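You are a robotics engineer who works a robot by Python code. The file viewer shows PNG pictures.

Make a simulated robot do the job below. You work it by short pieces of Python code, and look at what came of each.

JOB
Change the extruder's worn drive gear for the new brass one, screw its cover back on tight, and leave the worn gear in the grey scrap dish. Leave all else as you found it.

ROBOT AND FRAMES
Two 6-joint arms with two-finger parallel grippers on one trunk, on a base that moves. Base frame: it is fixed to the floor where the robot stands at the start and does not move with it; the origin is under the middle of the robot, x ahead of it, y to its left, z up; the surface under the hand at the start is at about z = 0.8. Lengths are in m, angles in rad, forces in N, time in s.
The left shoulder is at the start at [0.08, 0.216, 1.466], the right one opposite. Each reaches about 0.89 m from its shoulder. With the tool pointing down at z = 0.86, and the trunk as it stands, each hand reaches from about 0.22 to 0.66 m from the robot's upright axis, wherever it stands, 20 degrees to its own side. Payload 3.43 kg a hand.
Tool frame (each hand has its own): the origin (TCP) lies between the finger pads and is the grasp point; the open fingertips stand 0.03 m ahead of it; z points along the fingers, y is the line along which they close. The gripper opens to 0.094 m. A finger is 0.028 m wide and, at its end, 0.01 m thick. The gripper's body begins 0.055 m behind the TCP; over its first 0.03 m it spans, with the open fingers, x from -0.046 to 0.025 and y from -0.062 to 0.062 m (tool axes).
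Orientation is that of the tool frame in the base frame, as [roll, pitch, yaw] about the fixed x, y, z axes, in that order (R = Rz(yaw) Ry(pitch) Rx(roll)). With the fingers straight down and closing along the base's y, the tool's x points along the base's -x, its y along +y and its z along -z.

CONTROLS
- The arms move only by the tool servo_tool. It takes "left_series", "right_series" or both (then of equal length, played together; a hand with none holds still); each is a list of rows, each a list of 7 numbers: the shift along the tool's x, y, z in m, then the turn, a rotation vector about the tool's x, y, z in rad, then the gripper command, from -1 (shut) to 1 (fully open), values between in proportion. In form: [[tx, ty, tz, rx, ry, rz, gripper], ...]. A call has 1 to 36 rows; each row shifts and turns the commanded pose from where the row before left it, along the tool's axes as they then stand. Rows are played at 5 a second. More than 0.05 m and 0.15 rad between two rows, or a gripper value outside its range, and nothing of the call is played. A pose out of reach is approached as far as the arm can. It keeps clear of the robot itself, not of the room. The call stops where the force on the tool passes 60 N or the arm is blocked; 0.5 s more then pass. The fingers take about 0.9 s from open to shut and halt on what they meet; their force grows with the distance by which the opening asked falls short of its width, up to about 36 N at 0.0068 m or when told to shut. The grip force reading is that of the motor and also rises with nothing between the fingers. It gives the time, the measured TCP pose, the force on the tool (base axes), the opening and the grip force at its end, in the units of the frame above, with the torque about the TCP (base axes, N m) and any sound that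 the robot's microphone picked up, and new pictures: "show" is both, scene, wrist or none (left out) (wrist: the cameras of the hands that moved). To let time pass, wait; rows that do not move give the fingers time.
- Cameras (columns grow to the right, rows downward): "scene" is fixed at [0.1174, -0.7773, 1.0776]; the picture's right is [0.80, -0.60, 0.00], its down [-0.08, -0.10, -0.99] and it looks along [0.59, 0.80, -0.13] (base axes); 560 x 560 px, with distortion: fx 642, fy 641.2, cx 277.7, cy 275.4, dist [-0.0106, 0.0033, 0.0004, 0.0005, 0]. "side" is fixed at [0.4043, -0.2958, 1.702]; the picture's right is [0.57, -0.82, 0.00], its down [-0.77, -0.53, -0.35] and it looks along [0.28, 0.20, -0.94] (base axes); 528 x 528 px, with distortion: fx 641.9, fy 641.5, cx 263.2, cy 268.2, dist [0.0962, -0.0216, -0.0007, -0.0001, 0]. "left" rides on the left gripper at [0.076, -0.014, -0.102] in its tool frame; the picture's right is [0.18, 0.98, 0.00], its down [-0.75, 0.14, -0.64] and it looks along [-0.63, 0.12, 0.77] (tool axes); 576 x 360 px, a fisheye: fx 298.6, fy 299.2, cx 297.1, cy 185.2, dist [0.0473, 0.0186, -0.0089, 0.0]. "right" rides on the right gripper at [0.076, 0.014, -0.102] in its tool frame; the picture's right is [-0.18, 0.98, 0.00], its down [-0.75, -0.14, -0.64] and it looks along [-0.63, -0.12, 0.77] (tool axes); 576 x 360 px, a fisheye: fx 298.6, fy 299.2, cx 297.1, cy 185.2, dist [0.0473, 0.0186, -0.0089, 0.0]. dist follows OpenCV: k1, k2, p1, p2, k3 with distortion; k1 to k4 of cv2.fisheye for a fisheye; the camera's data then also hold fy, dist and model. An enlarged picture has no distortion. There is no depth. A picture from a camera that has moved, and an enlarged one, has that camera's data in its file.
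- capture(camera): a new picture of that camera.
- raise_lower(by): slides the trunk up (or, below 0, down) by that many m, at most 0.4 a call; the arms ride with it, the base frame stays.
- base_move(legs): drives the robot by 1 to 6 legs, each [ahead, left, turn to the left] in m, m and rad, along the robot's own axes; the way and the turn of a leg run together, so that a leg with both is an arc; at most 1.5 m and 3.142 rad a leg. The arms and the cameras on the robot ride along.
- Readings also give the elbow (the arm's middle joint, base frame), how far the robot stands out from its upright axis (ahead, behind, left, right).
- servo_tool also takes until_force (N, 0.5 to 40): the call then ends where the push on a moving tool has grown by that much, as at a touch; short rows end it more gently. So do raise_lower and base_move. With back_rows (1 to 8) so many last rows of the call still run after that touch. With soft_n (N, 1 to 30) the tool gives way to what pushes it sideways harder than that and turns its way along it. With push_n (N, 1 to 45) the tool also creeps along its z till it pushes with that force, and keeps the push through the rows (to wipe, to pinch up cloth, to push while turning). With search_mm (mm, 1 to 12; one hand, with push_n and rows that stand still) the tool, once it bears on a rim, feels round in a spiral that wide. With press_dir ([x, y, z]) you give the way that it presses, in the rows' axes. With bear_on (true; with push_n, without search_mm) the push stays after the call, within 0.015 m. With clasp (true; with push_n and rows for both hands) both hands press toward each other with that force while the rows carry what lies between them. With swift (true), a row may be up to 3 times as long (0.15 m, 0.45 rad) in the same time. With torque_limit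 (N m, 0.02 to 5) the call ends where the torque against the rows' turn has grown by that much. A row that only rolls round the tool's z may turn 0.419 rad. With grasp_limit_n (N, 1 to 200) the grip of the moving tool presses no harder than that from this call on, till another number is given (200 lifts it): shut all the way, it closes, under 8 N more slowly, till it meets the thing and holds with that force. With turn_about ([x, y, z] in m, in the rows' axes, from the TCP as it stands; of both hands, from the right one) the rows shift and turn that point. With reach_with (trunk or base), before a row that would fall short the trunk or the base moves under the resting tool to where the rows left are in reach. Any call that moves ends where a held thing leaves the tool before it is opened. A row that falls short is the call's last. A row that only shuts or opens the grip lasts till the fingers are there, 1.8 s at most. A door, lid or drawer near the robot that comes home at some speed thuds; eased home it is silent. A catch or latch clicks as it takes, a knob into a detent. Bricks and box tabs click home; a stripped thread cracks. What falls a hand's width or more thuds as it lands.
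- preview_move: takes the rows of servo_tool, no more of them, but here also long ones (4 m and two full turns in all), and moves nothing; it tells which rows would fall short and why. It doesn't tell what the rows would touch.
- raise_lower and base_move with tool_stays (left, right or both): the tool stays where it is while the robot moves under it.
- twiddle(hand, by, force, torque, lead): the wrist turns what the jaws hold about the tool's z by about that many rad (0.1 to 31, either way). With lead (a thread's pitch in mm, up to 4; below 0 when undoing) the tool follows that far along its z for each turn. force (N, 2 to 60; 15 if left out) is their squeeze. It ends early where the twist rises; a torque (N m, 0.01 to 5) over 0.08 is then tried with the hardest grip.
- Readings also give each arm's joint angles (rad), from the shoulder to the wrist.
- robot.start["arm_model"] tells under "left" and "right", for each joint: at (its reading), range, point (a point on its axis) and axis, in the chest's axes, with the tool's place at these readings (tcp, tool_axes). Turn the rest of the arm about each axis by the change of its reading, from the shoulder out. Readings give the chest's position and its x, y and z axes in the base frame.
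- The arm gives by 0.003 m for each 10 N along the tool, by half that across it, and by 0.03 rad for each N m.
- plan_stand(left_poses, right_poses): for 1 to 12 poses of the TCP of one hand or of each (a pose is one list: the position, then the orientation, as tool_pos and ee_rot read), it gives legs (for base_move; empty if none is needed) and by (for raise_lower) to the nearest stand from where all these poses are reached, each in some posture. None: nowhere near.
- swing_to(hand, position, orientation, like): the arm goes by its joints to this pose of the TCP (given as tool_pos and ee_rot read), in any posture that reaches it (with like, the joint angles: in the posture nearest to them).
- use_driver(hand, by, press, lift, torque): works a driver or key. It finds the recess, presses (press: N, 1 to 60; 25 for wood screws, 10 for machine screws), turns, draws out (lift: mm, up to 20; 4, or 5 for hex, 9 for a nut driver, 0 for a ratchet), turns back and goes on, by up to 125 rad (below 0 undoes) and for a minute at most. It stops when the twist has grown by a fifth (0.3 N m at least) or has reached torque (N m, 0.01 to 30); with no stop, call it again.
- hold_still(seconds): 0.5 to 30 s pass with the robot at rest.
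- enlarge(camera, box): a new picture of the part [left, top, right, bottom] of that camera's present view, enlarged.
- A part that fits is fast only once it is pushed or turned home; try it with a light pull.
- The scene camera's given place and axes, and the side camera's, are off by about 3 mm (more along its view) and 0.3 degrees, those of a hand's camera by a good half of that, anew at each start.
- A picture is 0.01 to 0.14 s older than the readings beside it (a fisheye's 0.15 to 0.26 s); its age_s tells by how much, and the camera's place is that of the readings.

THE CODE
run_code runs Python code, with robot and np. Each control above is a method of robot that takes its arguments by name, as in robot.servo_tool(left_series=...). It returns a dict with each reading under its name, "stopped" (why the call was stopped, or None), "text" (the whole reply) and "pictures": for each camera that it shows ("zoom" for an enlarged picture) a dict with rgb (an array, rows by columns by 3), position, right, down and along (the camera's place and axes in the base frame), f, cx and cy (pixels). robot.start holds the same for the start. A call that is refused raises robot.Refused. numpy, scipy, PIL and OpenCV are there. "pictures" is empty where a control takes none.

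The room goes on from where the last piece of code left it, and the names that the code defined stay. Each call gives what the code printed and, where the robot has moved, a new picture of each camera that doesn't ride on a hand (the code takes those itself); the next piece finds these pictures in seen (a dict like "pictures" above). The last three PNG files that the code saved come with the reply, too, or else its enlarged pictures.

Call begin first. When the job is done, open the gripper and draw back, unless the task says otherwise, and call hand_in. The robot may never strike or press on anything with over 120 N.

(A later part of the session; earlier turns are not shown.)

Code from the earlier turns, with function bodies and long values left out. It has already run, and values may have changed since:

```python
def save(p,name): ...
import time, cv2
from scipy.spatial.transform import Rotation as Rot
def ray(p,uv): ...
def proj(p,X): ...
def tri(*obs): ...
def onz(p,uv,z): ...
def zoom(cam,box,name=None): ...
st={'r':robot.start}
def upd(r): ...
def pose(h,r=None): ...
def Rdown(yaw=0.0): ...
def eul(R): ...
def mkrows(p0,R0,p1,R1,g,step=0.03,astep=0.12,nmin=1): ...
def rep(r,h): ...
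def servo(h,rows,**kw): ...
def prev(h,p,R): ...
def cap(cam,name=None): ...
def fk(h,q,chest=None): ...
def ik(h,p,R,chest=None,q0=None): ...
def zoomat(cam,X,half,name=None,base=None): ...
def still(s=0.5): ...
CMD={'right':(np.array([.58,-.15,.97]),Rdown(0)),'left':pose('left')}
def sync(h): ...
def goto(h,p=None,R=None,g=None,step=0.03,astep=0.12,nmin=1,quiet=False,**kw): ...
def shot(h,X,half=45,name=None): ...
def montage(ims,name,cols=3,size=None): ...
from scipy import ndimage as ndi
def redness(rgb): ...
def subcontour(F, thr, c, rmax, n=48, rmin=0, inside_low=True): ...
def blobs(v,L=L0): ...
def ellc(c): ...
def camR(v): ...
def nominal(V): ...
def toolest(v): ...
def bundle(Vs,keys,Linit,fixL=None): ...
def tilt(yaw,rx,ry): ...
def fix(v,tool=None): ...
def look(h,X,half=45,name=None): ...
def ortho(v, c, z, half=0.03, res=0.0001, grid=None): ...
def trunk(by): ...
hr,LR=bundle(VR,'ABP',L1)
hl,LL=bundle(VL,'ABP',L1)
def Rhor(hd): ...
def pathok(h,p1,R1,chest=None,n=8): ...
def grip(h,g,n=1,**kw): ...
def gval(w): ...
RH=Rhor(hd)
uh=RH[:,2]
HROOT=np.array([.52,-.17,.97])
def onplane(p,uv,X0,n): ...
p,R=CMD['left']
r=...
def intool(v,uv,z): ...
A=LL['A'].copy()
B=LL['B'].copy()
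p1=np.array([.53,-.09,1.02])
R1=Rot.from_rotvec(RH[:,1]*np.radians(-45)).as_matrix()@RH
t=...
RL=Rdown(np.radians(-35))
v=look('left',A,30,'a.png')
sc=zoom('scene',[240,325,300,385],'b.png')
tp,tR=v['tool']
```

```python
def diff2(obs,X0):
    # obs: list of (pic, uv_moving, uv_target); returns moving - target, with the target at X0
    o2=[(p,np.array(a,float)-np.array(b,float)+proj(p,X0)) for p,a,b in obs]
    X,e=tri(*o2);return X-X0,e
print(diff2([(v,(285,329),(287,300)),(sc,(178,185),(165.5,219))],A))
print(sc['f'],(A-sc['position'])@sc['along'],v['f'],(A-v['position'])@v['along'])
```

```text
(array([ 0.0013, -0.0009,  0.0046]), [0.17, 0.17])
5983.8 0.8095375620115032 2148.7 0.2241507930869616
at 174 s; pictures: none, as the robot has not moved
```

```python
goto('left',CMD['left'][0]+[-.0013,.0009,0.0005]); still()
v=look('left',A,30); sc=zoom('scene',[240,325,300,385]); montage([v,sc],'a.png',2)
LA=(CMD['left'][0].copy(),CMD['left'][1].copy())
r=upd(robot.use_driver(hand='left',by=-12.6,press=10,lift=5)); print(r['text']); sync('left')
v=look('left',A,30); sc=zoom('scene',[240,325,300,385]); montage([v,sc],'b.png',2)
```

```text
left pos [ 0.5662 -0.1258  1.0097] rot [3.138 0.001 2.533] F [-0.2, 0.0, -0.5] T [0.02, -0.02, -0.05] open 0.0186 gf 35.8 stop None
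    err mm [-1.7  0.2  0.7] ang 0.0044
t: 230.9
left_tool_pos: [0.5668, -0.1257, 1.0032]
left_ee_rot: [-3.132, -0.016, -1.471]
left_wrist_force: [0.6, -0.8, -1.2]
left_torque: [-0.09, -0.1, -0.02]
left_opening: 0.0186
left_gripper_force: 35.9
left_joint angles: [-0.609, 0.735, 0.0, 0.932, 0.007, -1.646, 2.281]
left_elbow: [0.3056, 0.0605, 1.2176]
right_tool_pos: [0.5198, -0.4204, 0.989]
right_ee_rot: [3.136, -0.005, -2.619]
right_wrist_force: [0.0, 0.4, -0.8]
right_torque: [-0.03, -0.03, -0.01]
right_opening: 0.0405
right_gripper_force: 0.1
right_joint angles: [0.435, 0.387, 0.0, 1.478, -0.002, -1.869, -0.96]
right_elbow: [0.2325, -0.2873, 1.1386]
trunk travel left (down, up): [-0.791, 0.049]
robot x, y, heading: [0.0016, -0.0, -0.001]
stands out: [0.618, 0.332, 0.313, 0.475]
chest position: [0.0003, 0.0008, 1.4609]
chest axes: [[1.0, 0.0, -0.0004], [0.0, 1.0, 0.0002], [0.0004, -0.0002, 1.0]]
turned: -12.584
at 231 s; pictures: scene, side, a.png, b.png
```

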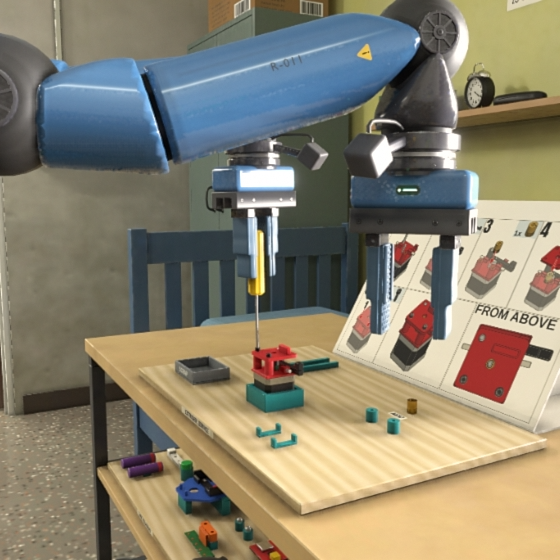

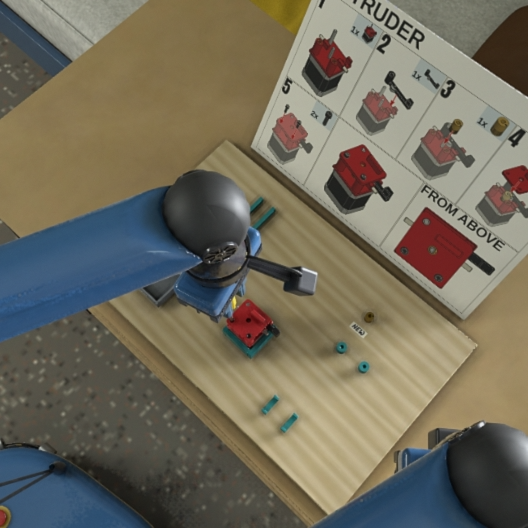

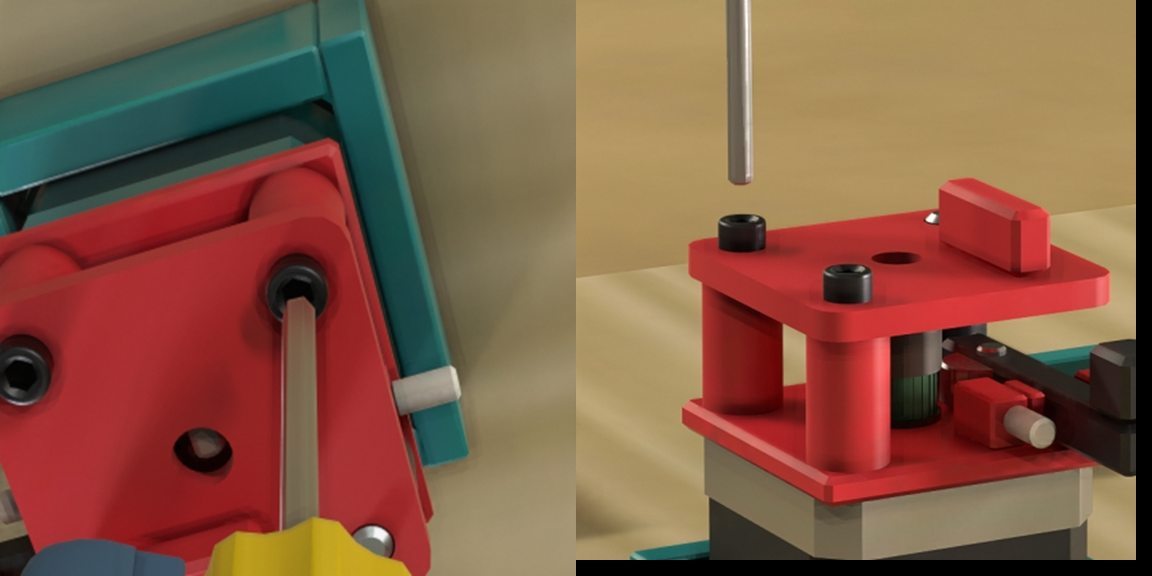

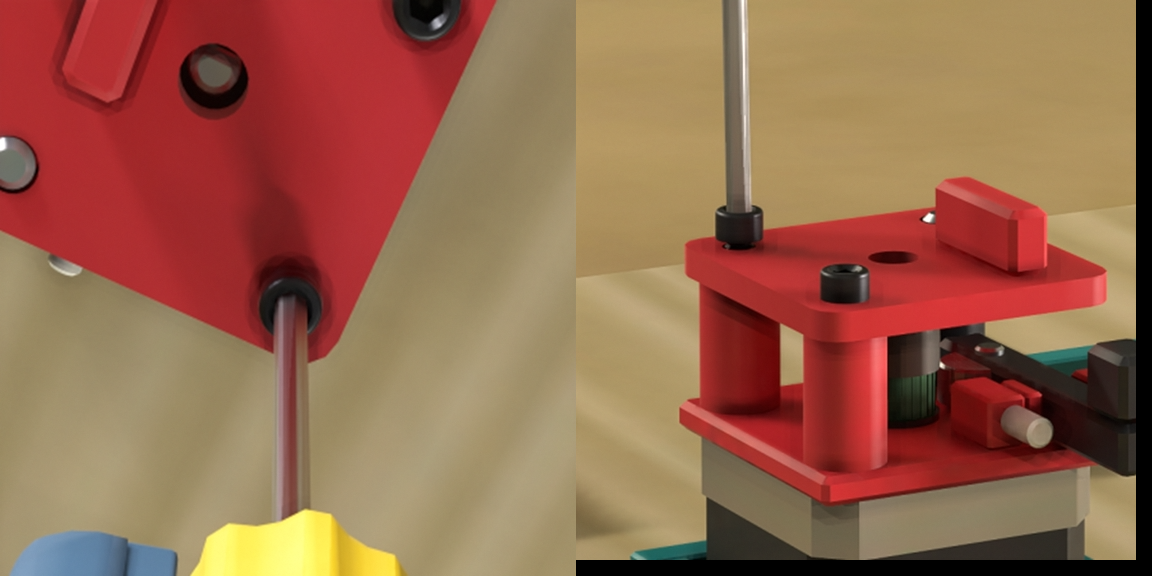

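```python
TIP=np.array([-.0005,.0002,.122])
def upright(h='left',tip=TIP,dz=0):
    p,R=pose(h)
    ax=np.cross(R[:,2],[0,0,-1.]);R2=Rot.from_rotvec(ax).as_matrix()@R
    CMD[h]=(p,R); return goto(h,p+R@tip-R2@tip+[0,0,dz],R2,nmin=2,quiet=True)
def drive(by,press=10,lift=5,**kw):
    t0=st['r']['t'];w=time.time()
    r=upd(robot.use_driver(hand='left',by=by,press=press,lift=lift,**kw)); sync('left')
    rep(r,'left'); print(r['text'].split('chest axes')[1].split('\n',1)[1],'| dt',round(r['t']-t0,1),'wall',round(time.time()-w))
    return r
upright()
r=drive(-19)
v=look('left',A,30); sc=zoom('scene',[240,325,300,385]); montage([v,sc],'b.png',2)
```

```text
left pos [ 0.5656 -0.1248  1.0108] rot [-3.131 -0.01  -1.423] F [0.0, -0.6, -0.9] T [0.0, -0.04, 0.03] open 0.0186 gf 36.0 stop None
turned: -12.846 | dt 51.0 wall 104
at 283 s; pictures: scene, side, b.png
```

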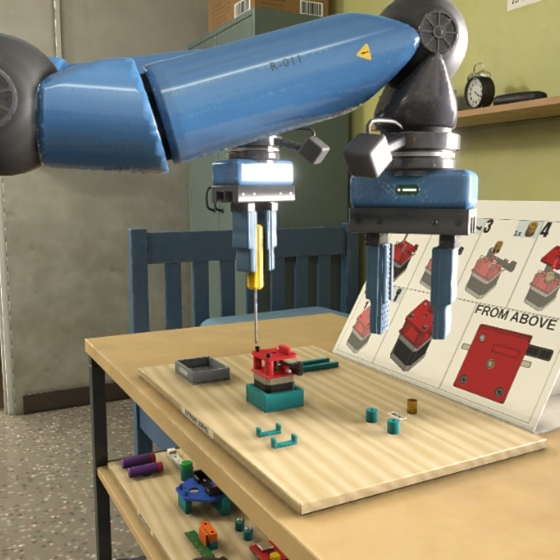

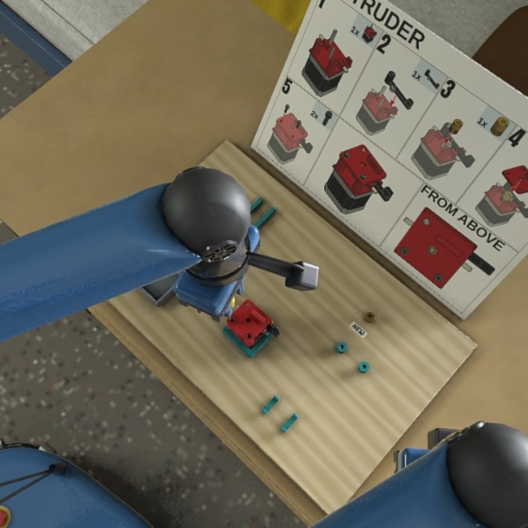

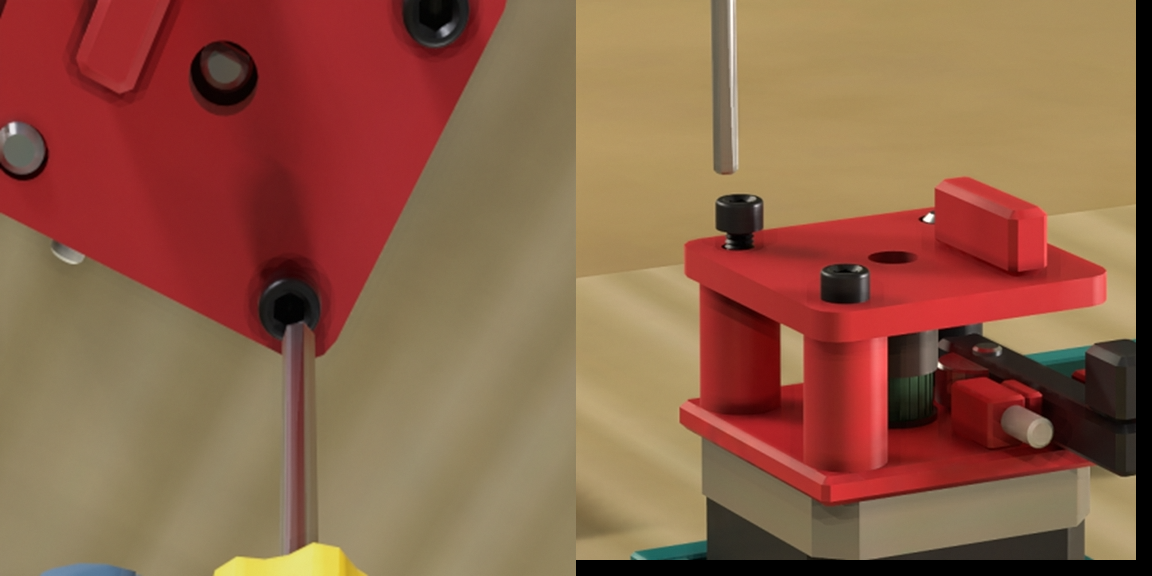

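```python
goto('left',CMD['left'][0]+[0,0,.01],quiet=True)
pB=LA[0]+(B-A)+[-.0003,.0002,0]
goto('left',pB+[0,0,.012],RL,quiet=True)
goto('left',pB,RL,step=.004,until_force=4); still()
v=look('left',B,30); sc=zoom('scene',[240,325,300,385]); montage([v,sc],'b.png',2)
```

```text
left pos [ 0.5639 -0.1576  1.0101] rot [-3.138 -0.005  2.532] F [-0.3, -0.2, -0.5] T [0.01, 0.01, 0.01] open 0.0186 gf 36.0 stop None
    err mm [ 0.7 -1.   1.2] ang 0.0063
at 290 s; pictures: scene, side, b.png
```

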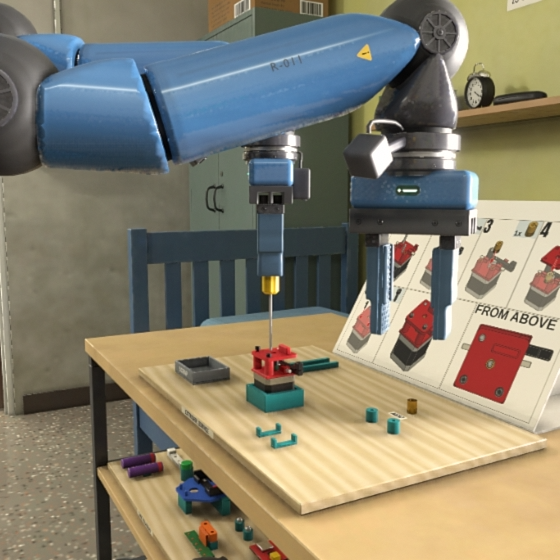

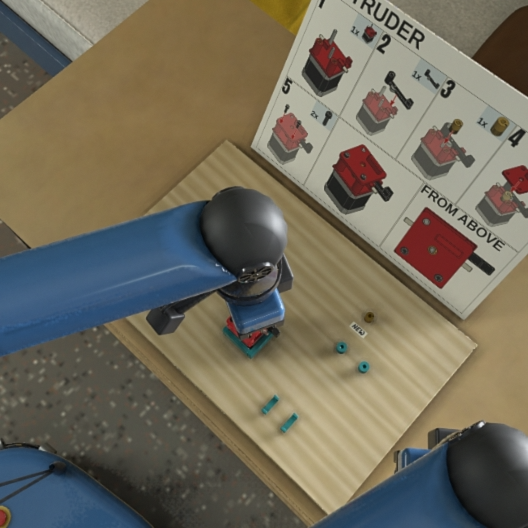

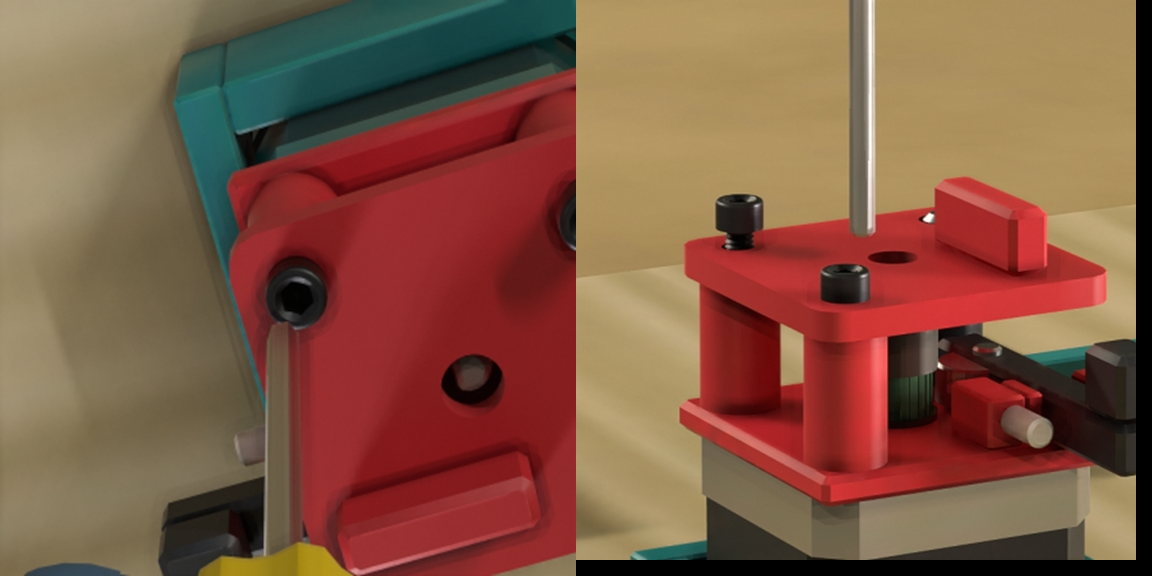

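```python
d,e=diff2([(v,(285,331),(296,297)),(sc,(287,234),(269,269))],B);print(d,e)
goto('left',CMD['left'][0]-[d[0],d[1],0]); still()
v=look('left',B,30); sc=zoom('scene',[240,325,300,385]); montage([v,sc],'b.png',2)
```

```text
[ 0.0014 -0.0019  0.0048] [0.16, 0.16]
left pos [ 0.5627 -0.1562  1.0085] rot [-3.138 -0.005  2.532] F [-0.4, 0.2, -0.6] T [0.02, 0.01, -0.01] open 0.0186 gf 35.7 stop None
    err mm [ 0.9 -1.5 -0.4] ang 0.0063
at 291 s; pictures: scene, side, b.png
```

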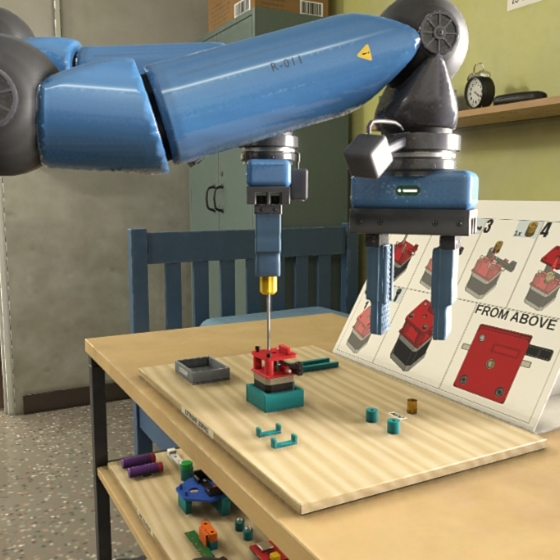

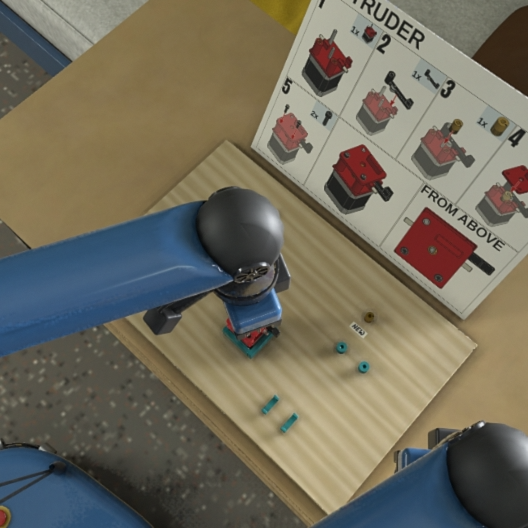

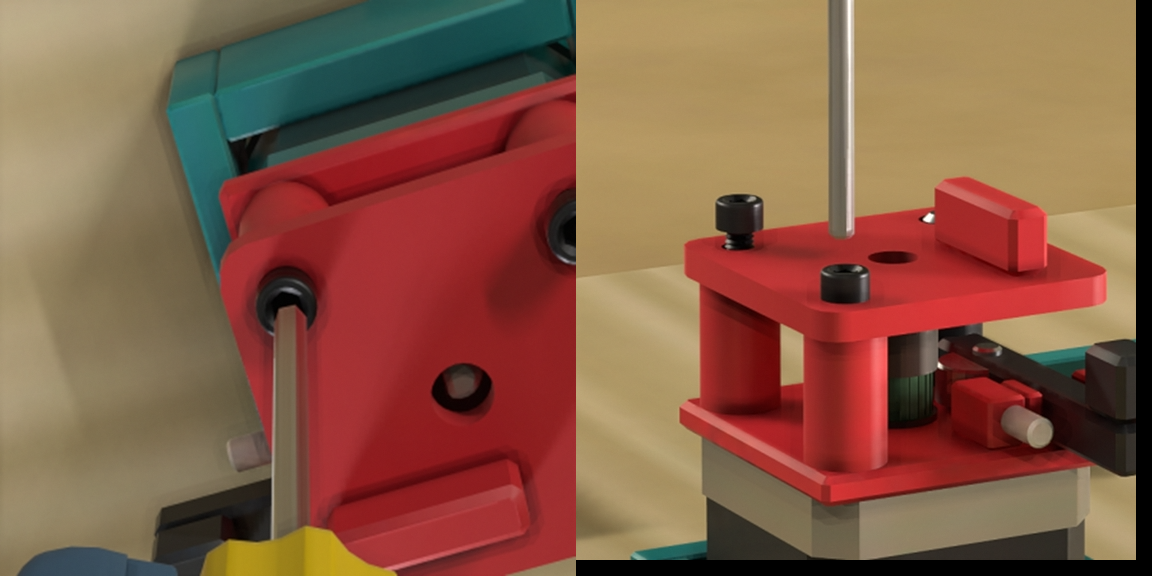

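```python
r=drive(-12.5)
sc1=zoom('scene',[240,325,300,385])
if not r['stopped']:
    upright()
    r=drive(-12.5)
v=look('left',B,30); sc=zoom('scene',[240,325,300,385]); montage([sc1,sc,v],'b.png',3)
```

```text
left pos [ 0.5633 -0.1579  1.0039] rot [ 3.138 -0.009 -2.135] F [0.8, -1.3, -1.0] T [-0.06, -0.16, 0.0] open 0.0186 gf 36.1 stop None
turned: -12.479 | dt 52.0 wall 131
left pos [ 0.563  -0.1553  1.011 ] rot [ 3.138 -0.011 -1.36 ] F [0.2, 0.3, -0.3] T [0.02, 0.0, 0.01] open 0.0186 gf 36.2 stop None
turned: -2.286 | dt 47.4 wall 128
at 391 s; pictures: scene, side, b.png
```

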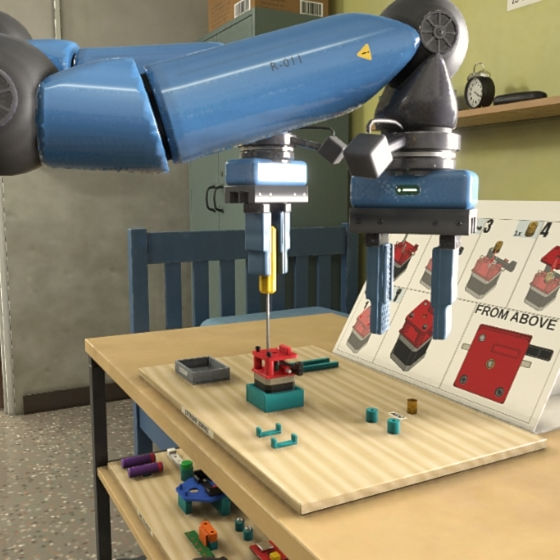

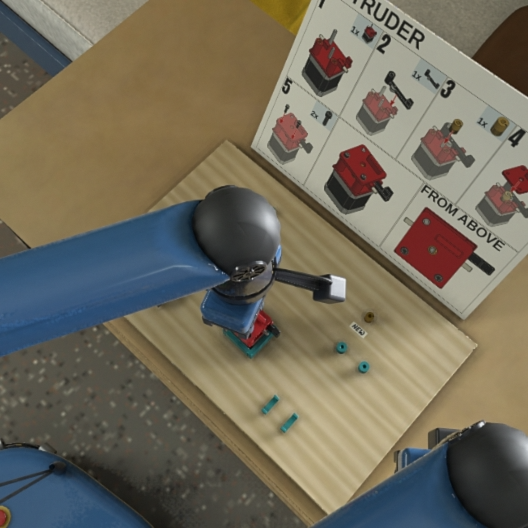

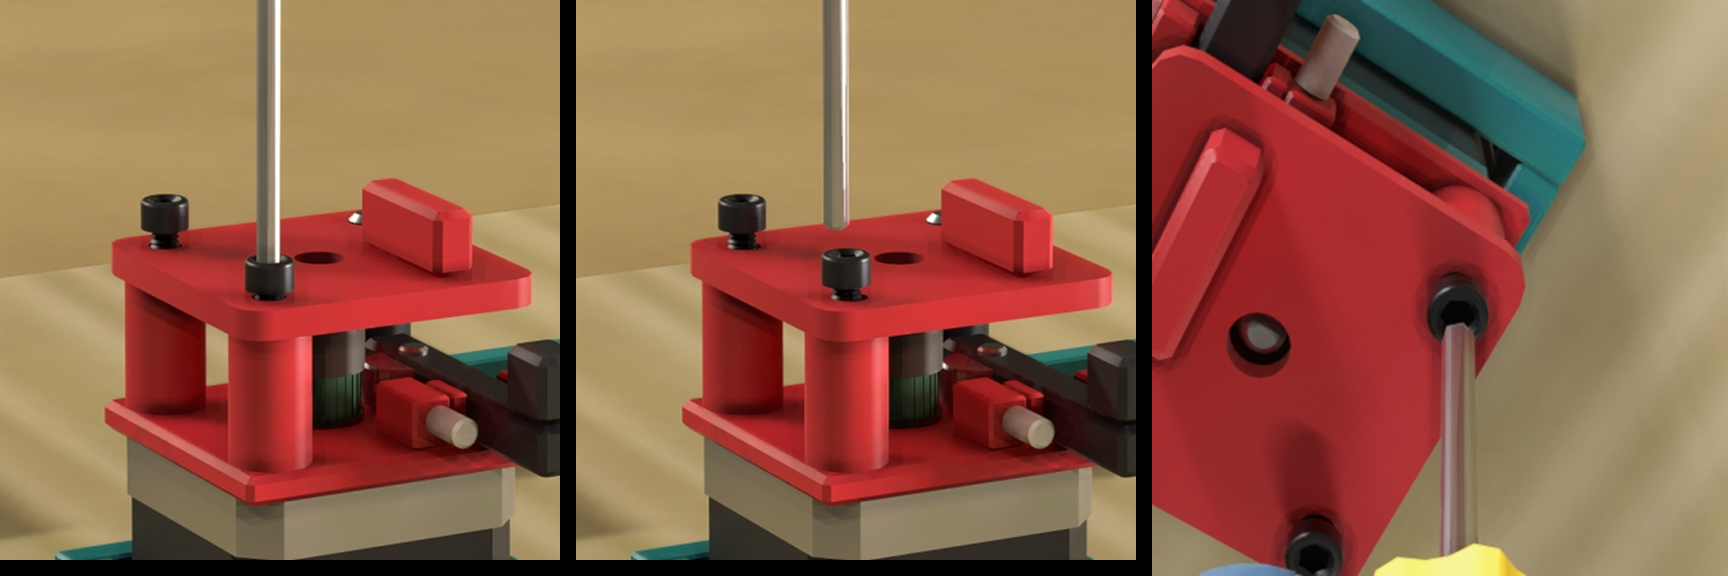

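```python
goto('left',CMD['left'][0]+[0,0,.04],quiet=True)
goto('left',[.56,-.08,1.06],Rdown(0),quiet=True)
PL=(np.array([.52,.20,1.15]),tilt(0,0,-45))
print(PL[1][:,2],pathok('left',*PL))
t=prev('left',*PL);print(t)
if 'fall short' not in t:
    goto('left',*PL)
    goto('right',[.60,-.33,1.01],Rdown(0),g=gval(.03))
    trunk(1.38-st['r']['chest position'][2])
    H1=np.array([.6336,-.2619,.8248]);H2=np.array([.628,-.301,.8248]);Hm=(H1+H2)/2
    VH=[]
    for yaw,dx,dy in [(0,0,0),(-70,0,0),(70,0,0),(0,.03,0)]:
        goto('right',[Hm[0]+dx,Hm[1]+dy,.91],Rdown(np.radians(yaw)),g=gval(.07),quiet=True);still()
        VH.append(look('right',Hm,55))
    montage(VH,'a.png',2)
```

```text
[ 0.7071  0.     -0.7071] (0.0, array([-0.06,  0.02,  0.  ,  2.33, -0.04, -1.56,  0.04]))
every row is in reach
left pos [0.5204 0.1979 1.1481] rot [-3.141  0.786 -3.138] F [-0.1, -0.1, 0.2] T [0.02, -0.03, 0.0] open 0.0186 gf 35.4 stop None
    err mm [ 0.4 -2.1 -1.9] ang 0.0033
right pos [ 0.5999 -0.3294  1.0109] rot [ 3.138 -0.007  3.136] F [-0.1, -0.2, -1.0] T [0.01, -0.03, -0.03] open 0.0298 gf 0.2 stop None
    err mm [-0.1  0.6  0.9] ang 0.0097
chest [0.0006, -0.0003, 1.3792] None [array([ 1. , -1.4, -0.1]), array([ 1.2, -2.1, -1.5])]
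at 414 s; pictures: scene, side, a.png
```

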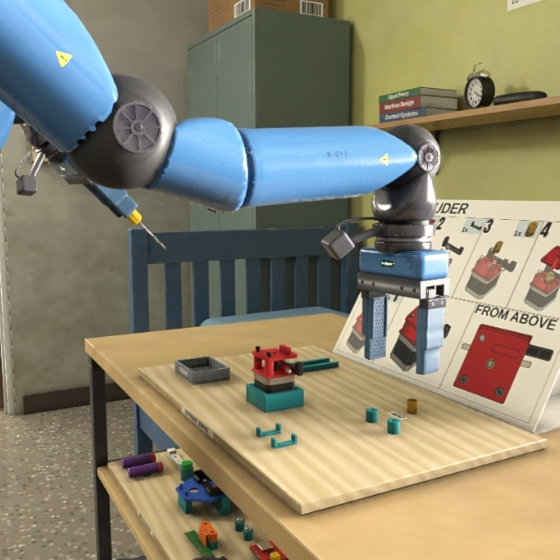

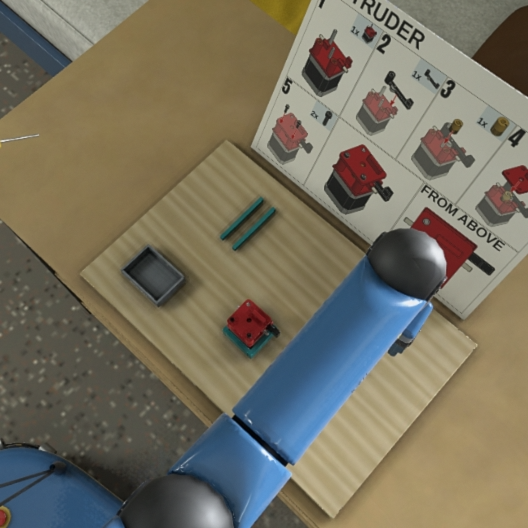

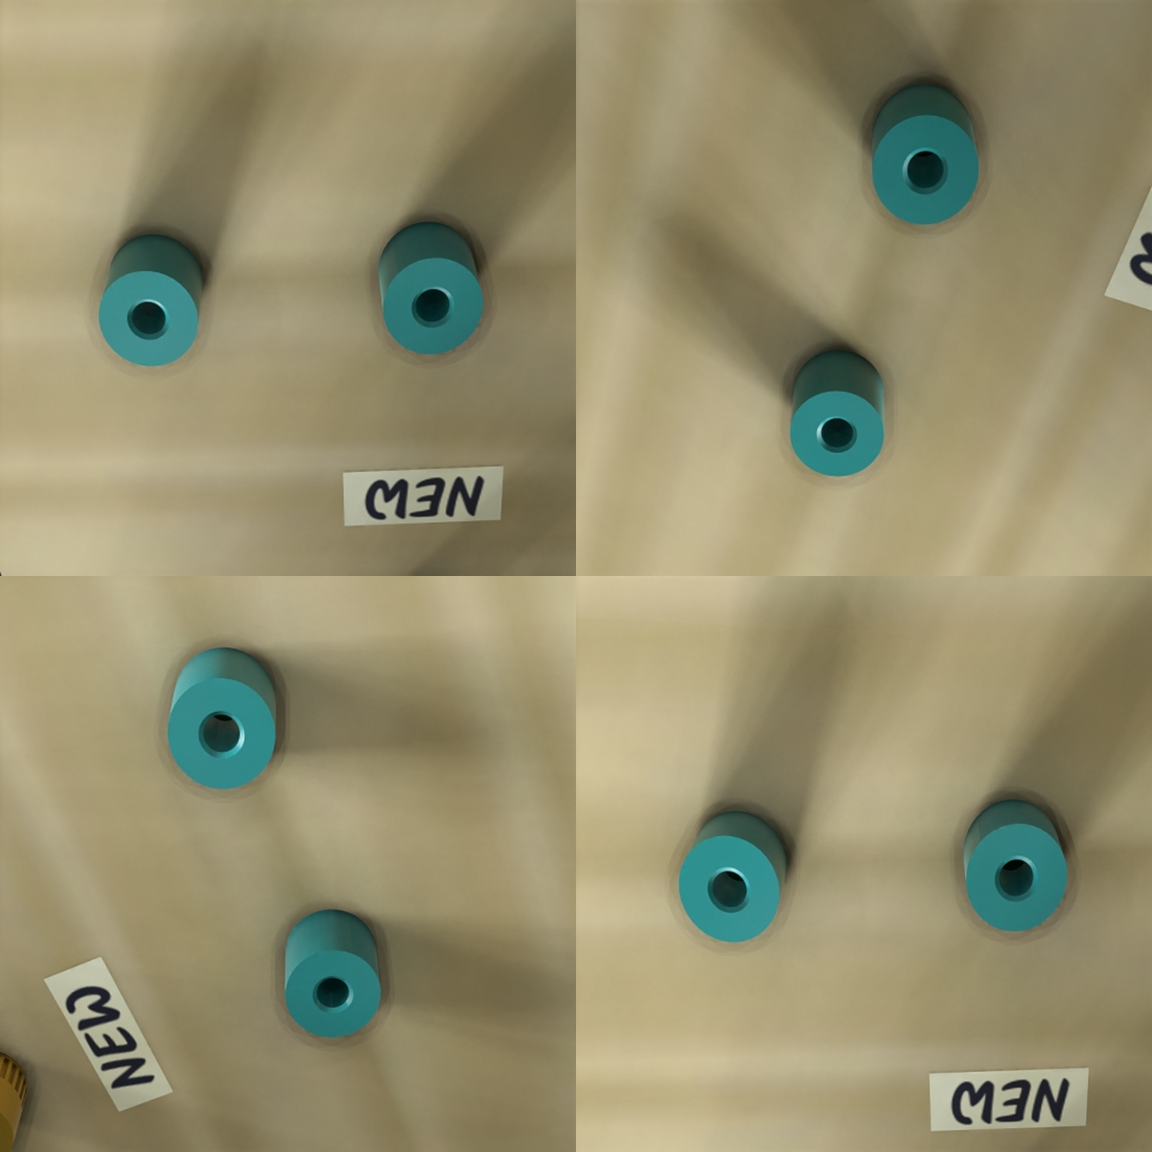

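```python
H1,e1=tri((VH[0],(433,306)),(VH[1],(925.5-576,170)),(VH[2],(333,994-576)),(VH[3],(1016.5-576,877-576)))
H2,e2=tri((VH[0],(149,319)),(VH[1],(837-576,434)),(VH[2],(222,733-576)),(VH[3],(729.5-576,889-576)))
print(H1,e1,H2,e2)
print('label',tri((VH[0],(343,473)),(VH[2],(101,957-576)),(VH[3],(930-576,1074-576))))
print('dia',np.linalg.norm(onz(VH[0],(99,319),H2[2])-onz(VH[0],(199,319),H2[2])),np.linalg.norm(onz(VH[0],(128,319),H2[2])-onz(VH[0],(170,319),H2[2])))
A=LR['A']+[0,0,.0027];B=LR['B']+[0,0,.002];M=(A+B)/2
goto('right',CMD['right'][0]*[1,1,0]+[0,0,.945],quiet=True)
VS=[]
for yaw in (70,-70,0):
    goto('right',[M[0],M[1],.935],Rdown(np.radians(yaw)),quiet=True);still()
    v=look('right',M,45);VS.append(v)
    v['c']=blobs(v,{'A':A,'B':B,'P':LR['P']}); v['uv']={k:ellc(c) for k,c in v['c'].items() if len(c)>30}
for k in 'ABP': print(k,tri(*[(v,v['uv'][k]) for v in VS if k in v['uv']]))
montage(VS,'a.png',3,400)
```

```text
[ 0.6348 -0.2631  0.8226] [0.36, 0.55, 0.55, 0.58] [ 0.6292 -0.303   0.8226] [0.44, 0.55, 0.56, 0.57]
label (array([ 0.6669, -0.2805,  0.8072]), [0.29, 0.43, 0.3])
dia 0.014186232846720288 0.005958217784067673
A (array([ 0.5676, -0.1256,  0.8823]), [0.62, 0.62])
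B (array([ 0.5638, -0.1568,  0.8806]), [0.39, 0.39])
P (array([ 0.5991, -0.1308,  0.876 ]), [0.36, 0.36])
at 426 s; pictures: scene, side, a.png
```

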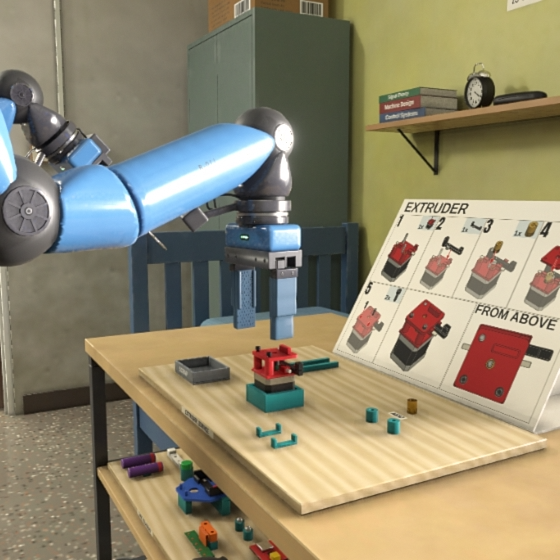

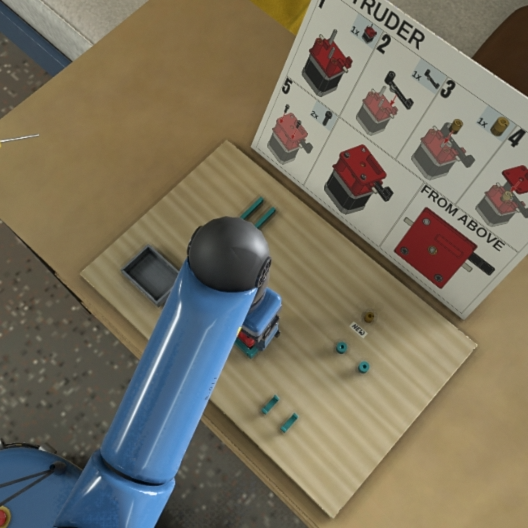

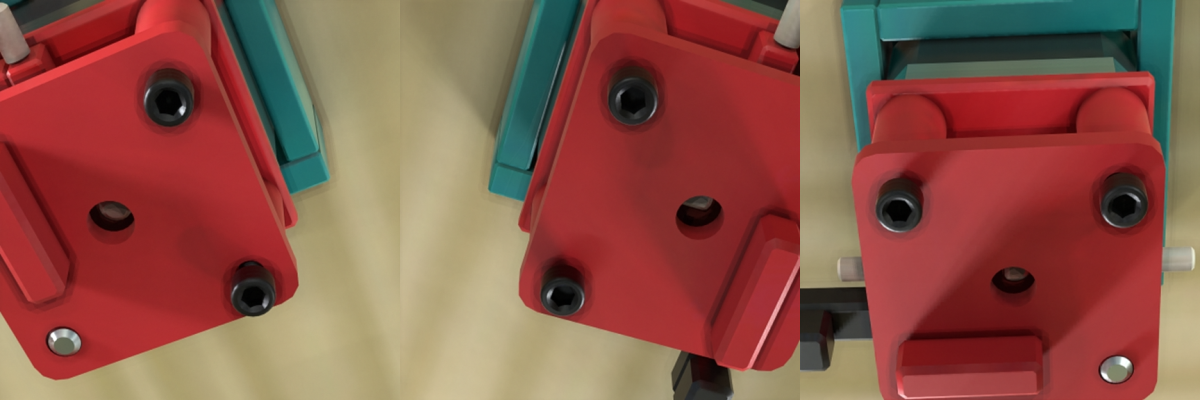

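```python
def mark(v,pts,col=(0,255,0),im=None):
    im=v['rgb'].copy() if im is None else im
    for uv in np.atleast_2d(proj(v,np.array(pts))):
        cv2.drawMarker(im,(int(round(uv[0])),int(round(uv[1]))),col,cv2.MARKER_CROSS,9,1)
    return im
def tw(v,pts):
    tp,tR=v['tool'];return tp+np.array(pts)@tR.T
A=np.array([.5677,-.1258,.8822]);B=np.array([.5638,-.1568,.881])
goto('right',[A[0],A[1],.925],Rdown(0),g=gval(.016));still()
v=look('right',A+[0,0,.008],45);w=st['r']['right_opening']/2
im=mark(v,tw(v,[[x,y,z] for x in(.014,-.014) for y in (w,-w) for z in (.03,.02)]+[[0,0,.03],[0,0,.925-.8822]]));im=mark(v,[A],(255,255,0),im)
sc=zoom('scene',[228,315,298,385]);montage([im,sc],'a.png',2)
```

```text
right pos [ 0.5659 -0.1264  0.9253] rot [3.138 0.001 3.138] F [0.1, -0.3, 0.5] T [0.0, 0.01, -0.02] open 0.0162 gf 0.0 stop None
    err mm [-1.8 -0.6  0.3] ang 0.0052
at 427 s; pictures: scene, side, a.png
```

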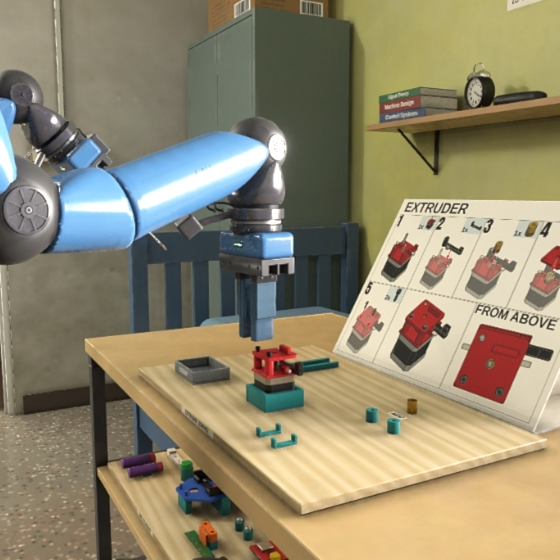

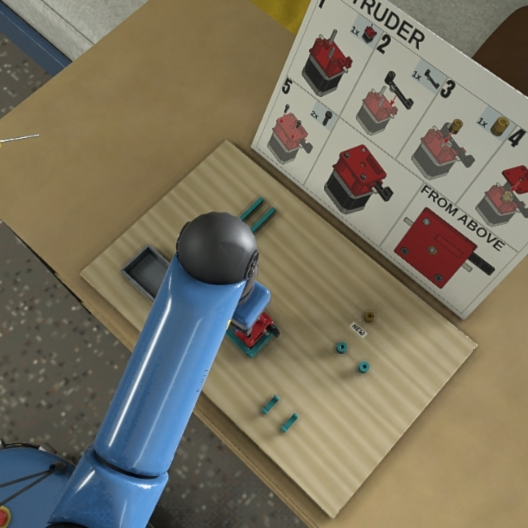

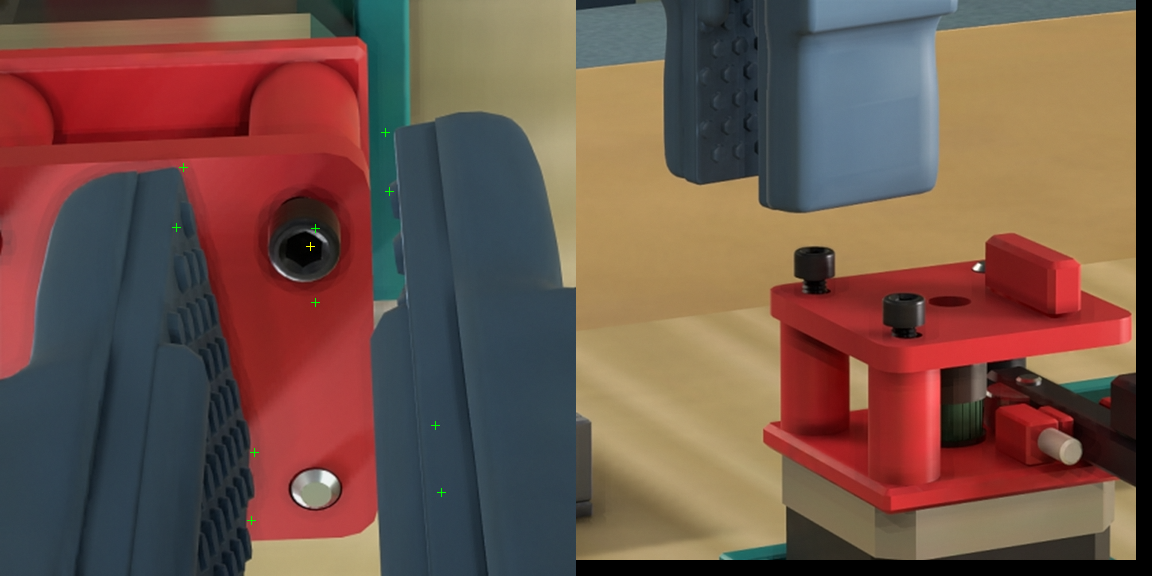

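```python
def offaxis(v,uv,z):
    # world offset of the seen point (at height z) from the tool axis
    X=onz(v,uv,z);tp,tR=v['tool'];ax=tp+tR[:,2]*(z-tp[2])/tR[2,2];return X-ax
def headuv(v,X):
    c=blobs(v,{'A':X});return ellc(c['A']) if 'A' in c else None
def nudge(h,d,**kw): return goto(h,CMD[h][0]+np.array(d,float),**{'quiet':True,**kw})
d=offaxis(v,(304,250),A[2]);print(d)
nudge('right',[d[0],d[1],-.006]);still()
v1=look('right',A+[0,0,.004],40);im1=mark(v1,tw(v1,[[0,0,v1['tool'][0][2]-A[2]]]))
goto('right',R=Rdown(np.radians(90)),quiet=True);still()
v2=look('right',A+[0,0,.004],40);im2=mark(v2,tw(v2,[[0,0,v2['tool'][0][2]-A[2]]]))
sc=zoom('scene',[228,315,298,385])
montage([im1,im2,sc],'a.png',3);print(v1['tool'][0],v2['tool'][0],CMD['right'][0])
```

```text
[ 0.0023 -0.0014  0.    ]
[ 0.5694 -0.1273  0.9191] [ 0.5696 -0.1265  0.9195] [ 0.57   -0.1272  0.919 ]
at 432 s; pictures: scene, side, a.png
```

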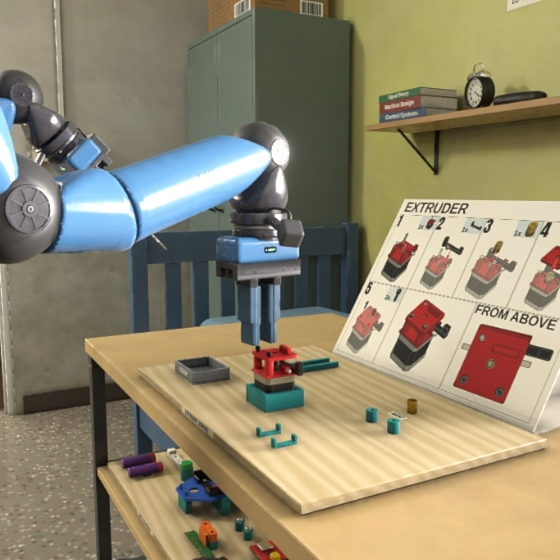

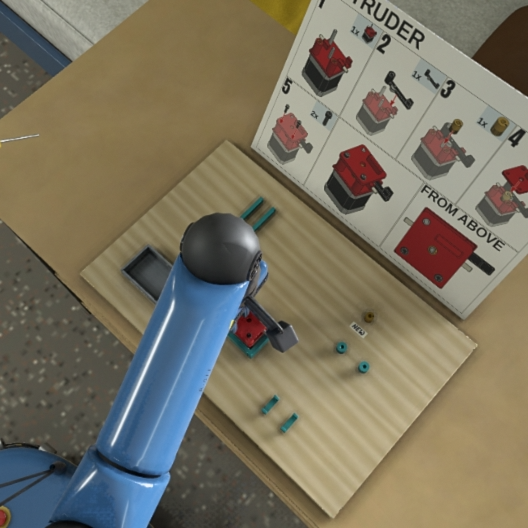

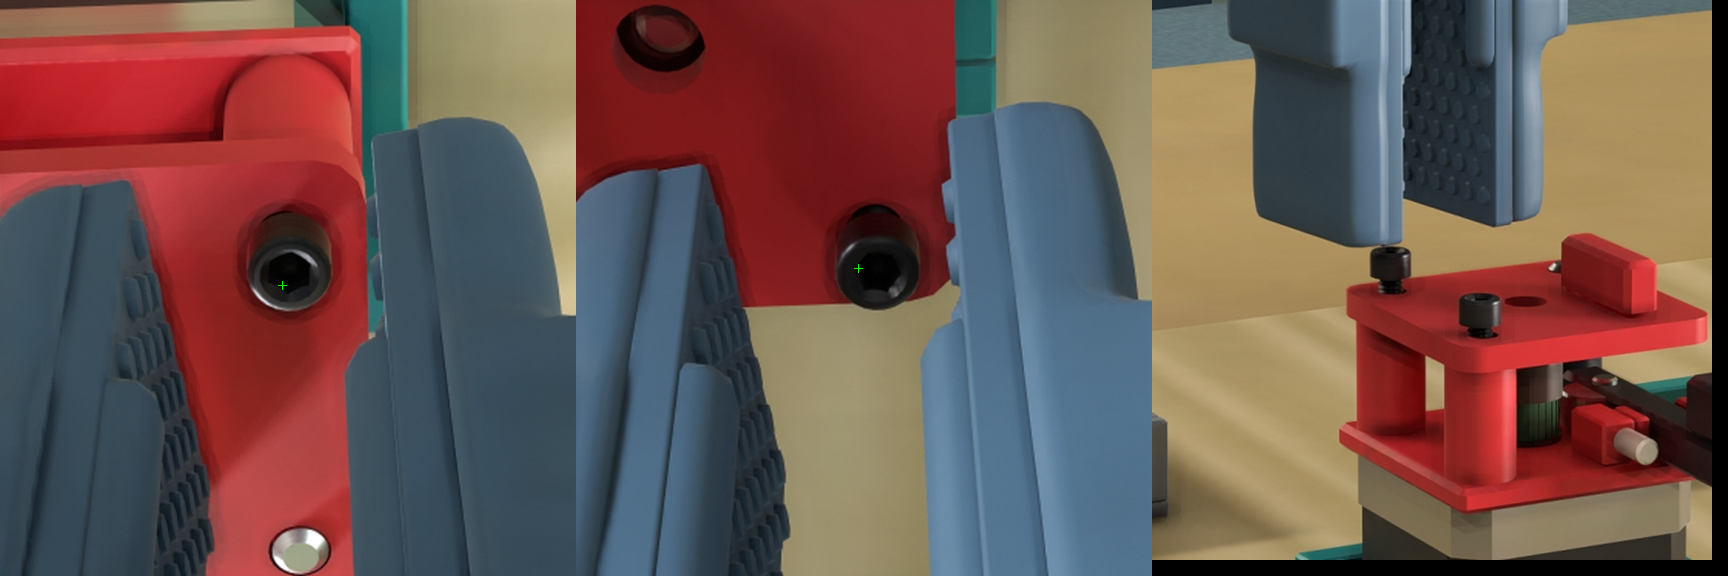

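```python
def circ(v,X,r,search=.003,arc=None,res=.00004,sign=0,rr=(0,),ret=False):
    # find a horizontal circle of radius r near X; arc: half-angle about the direction away from the camera
    half=r+search+.0012
    O=ndi.gaussian_filter(np.log(ortho(v,X,X[2],half,res).astype(np.float32)+20),(1.5,1.5,0))
    gi=np.gradient(O,axis=0);gj=np.gradient(O,axis=1)
    away=np.array(X[:2])-v['position'][:2];a0=np.arctan2(-away[1],-away[0])
    an=np.linspace(0,2*np.pi,72,endpoint=False) if arc is None else a0+np.radians(np.linspace(-arc,arc,60))
    c0=half/res;best=None
    for dr in rr:
        cen=np.array([c0,c0])
        for rng,stp in ((search/res,2.),(3,.3)):
            g=np.arange(-rng,rng+1e-6,stp);I,J=np.meshgrid(cen[0]+g,cen[1]+g,indexing='ij');Sc=np.zeros(I.shape)
            for a in an:
                ii=I+(r+dr)/res*np.cos(a);jj=J+(r+dr)/res*np.sin(a)
                d=np.stack([ndi.map_coordinates(gi[...,c],[ii,jj],order=1)*np.cos(a)+ndi.map_coordinates(gj[...,c],[ii,jj],order=1)*np.sin(a) for c in range(3)],-1)
                Sc+=np.sqrt(np.linalg.norm(d,axis=-1)) if sign==0 else np.sqrt(np.maximum(sign*d.sum(-1),0))
            k=np.unravel_index(np.argmax(Sc),Sc.shape);cen=np.array([I[k],J[k]]);s=Sc[k]/len(an)
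        if best is None or s>best[0]: best=(s,cen,r+dr)
    s,cen,rb=best
    C=np.array([X[0]+half-cen[0]*res,X[1]+half-cen[1]*res,X[2]])
    return (C,rb,s) if ret else C
def ring(v,C,r,im=None,col=(0,255,0)):
    im=v['rgb'].copy() if im is None else im
    a=np.linspace(0,2*np.pi,40,endpoint=False)
    for uv in proj(v,np.array(C)+r*np.stack([np.cos(a),np.sin(a),0*a],1)): cv2.circle(im,(int(round(uv[0])),int(round(uv[1]))),1,col,-1)
    return im
def axisat(v,z):
    tp,tR=v['tool'];return tp+tR[:,2]*(z-tp[2])/tR[2,2]
for v in (v1,v2):
    C,rb,s=circ(v,A,.0032,arc=95,sign=1,rr=np.arange(-.0003,.00031,.0001),ret=True);print(C,rb,s,C-axisat(v,A[2]))
RHD=.0032
def center(h,X,r,n=4,tol=.00025,half=40,**kw):
    for i in range(n):
        still();v=look(h,np.array(X)+[0,0,.003],half)
        C=circ(v,X,r,**kw);d=C-axisat(v,X[2]);print('  off mm',np.round(d[:2]*1000,2),'tool',v['tool'][0],'seen',C)
        if np.linalg.norm(d)<tol or i==n-1: break
        nudge(h,d*(.8 if i else .9))
    return v,C
v,C=center('right',A,RHD,arc=95,sign=1)
im2=ring(v,C,RHD,mark(v,[axisat(v,A[2])]))
goto('right',R=Rdown(0),quiet=True)
v,C=center('right',A,RHD,n=1,arc=95,sign=1)
im1=ring(v,C,RHD,mark(v,[axisat(v,A[2])]));montage([im1,im2],'a.png',2)
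```

```text
[ 0.5683 -0.1263  0.8822] 0.0031000000000000003 0.4641139317864761 [-0.0011  0.0008  0.    ]
[ 0.5682 -0.1257  0.8822] 0.0031000000000000003 0.5762084610786898 [-0.0014  0.0008  0.    ]
  off mm [-1.48  0.67] tool [ 0.5695 -0.1265  0.9195] seen [ 0.568  -0.1258  0.8822]
  off mm [-0.32  0.68] tool [ 0.5681 -0.1281  0.9188] seen [ 0.5678 -0.1274  0.8822]
  off mm [ 0.44 -0.67] tool [ 0.5679 -0.1256  0.9182] seen [ 0.5683 -0.1262  0.8822]
  off mm [ 0.39 -0.66] tool [ 0.568  -0.1256  0.9182] seen [ 0.5683 -0.1263  0.8822]
  off mm [-1.1   0.38] tool [ 0.569  -0.1268  0.9182] seen [ 0.5678 -0.1264  0.8822]
at 439 s; pictures: scene, side, a.png
```

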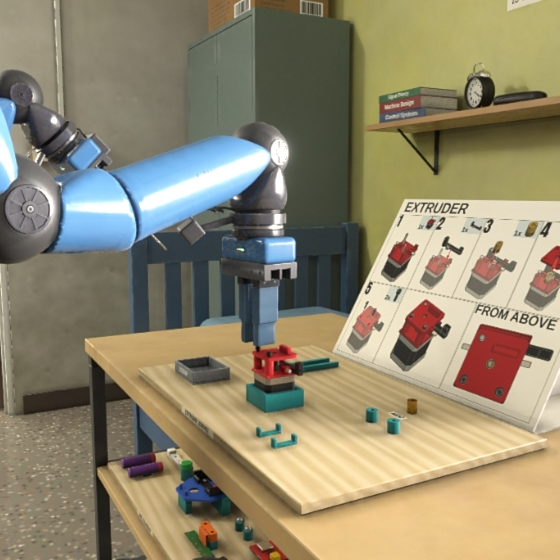

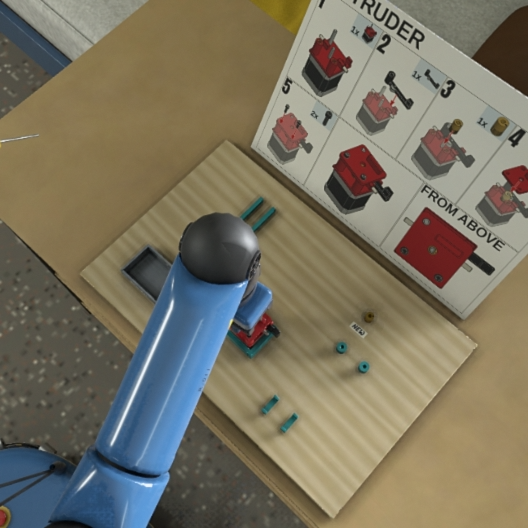

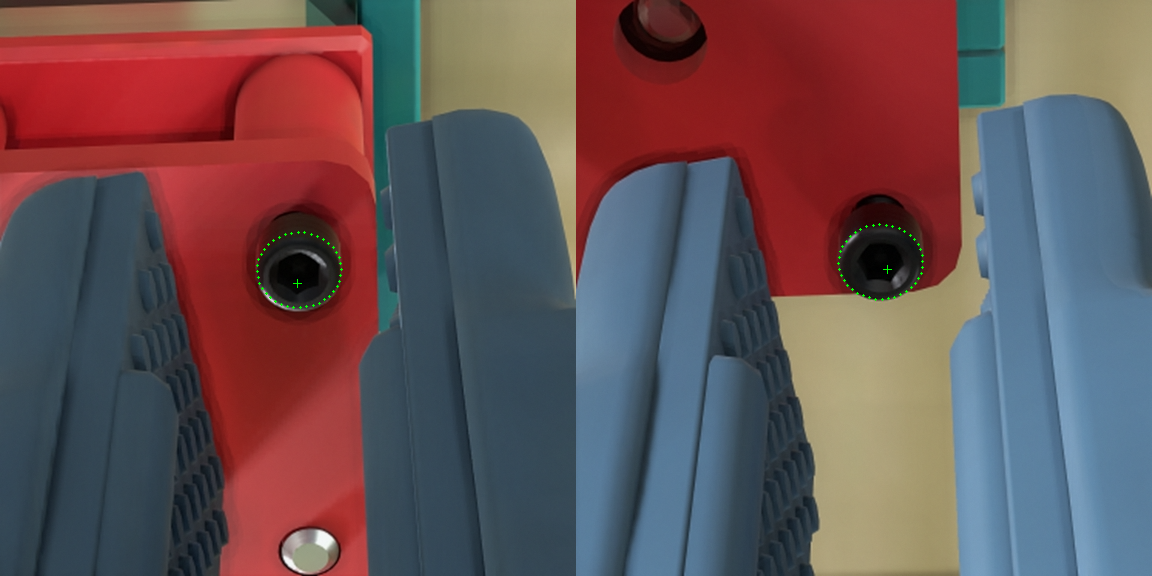

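```python
nudge('right',[-.0004,0.0001,.9085-CMD['right'][0][2]],step=.003,until_force=4,quiet=False);still()
v,C=center('right',A,RHD,n=1,arc=95,sign=1)
im1=ring(v,C,RHD,mark(v,[axisat(v,A[2])]))
sc=zoom('scene',[228,315,298,385]);montage([im1,sc],'a.png',2)
```

```text
right pos [ 0.5678 -0.1274  0.9089] rot [-3.139  0.     3.139] F [-0.2, -0.4, 0.8] T [0.0, -0.01, 0.01] open 0.0162 gf 0.1 stop None
    err mm [-0.5 -0.9  0.4] ang 0.0037
  off mm [0.17 0.02] tool [ 0.5677 -0.1265  0.9088] seen [ 0.5679 -0.1265  0.8822]
at 441 s; pictures: scene, side, a.png
```

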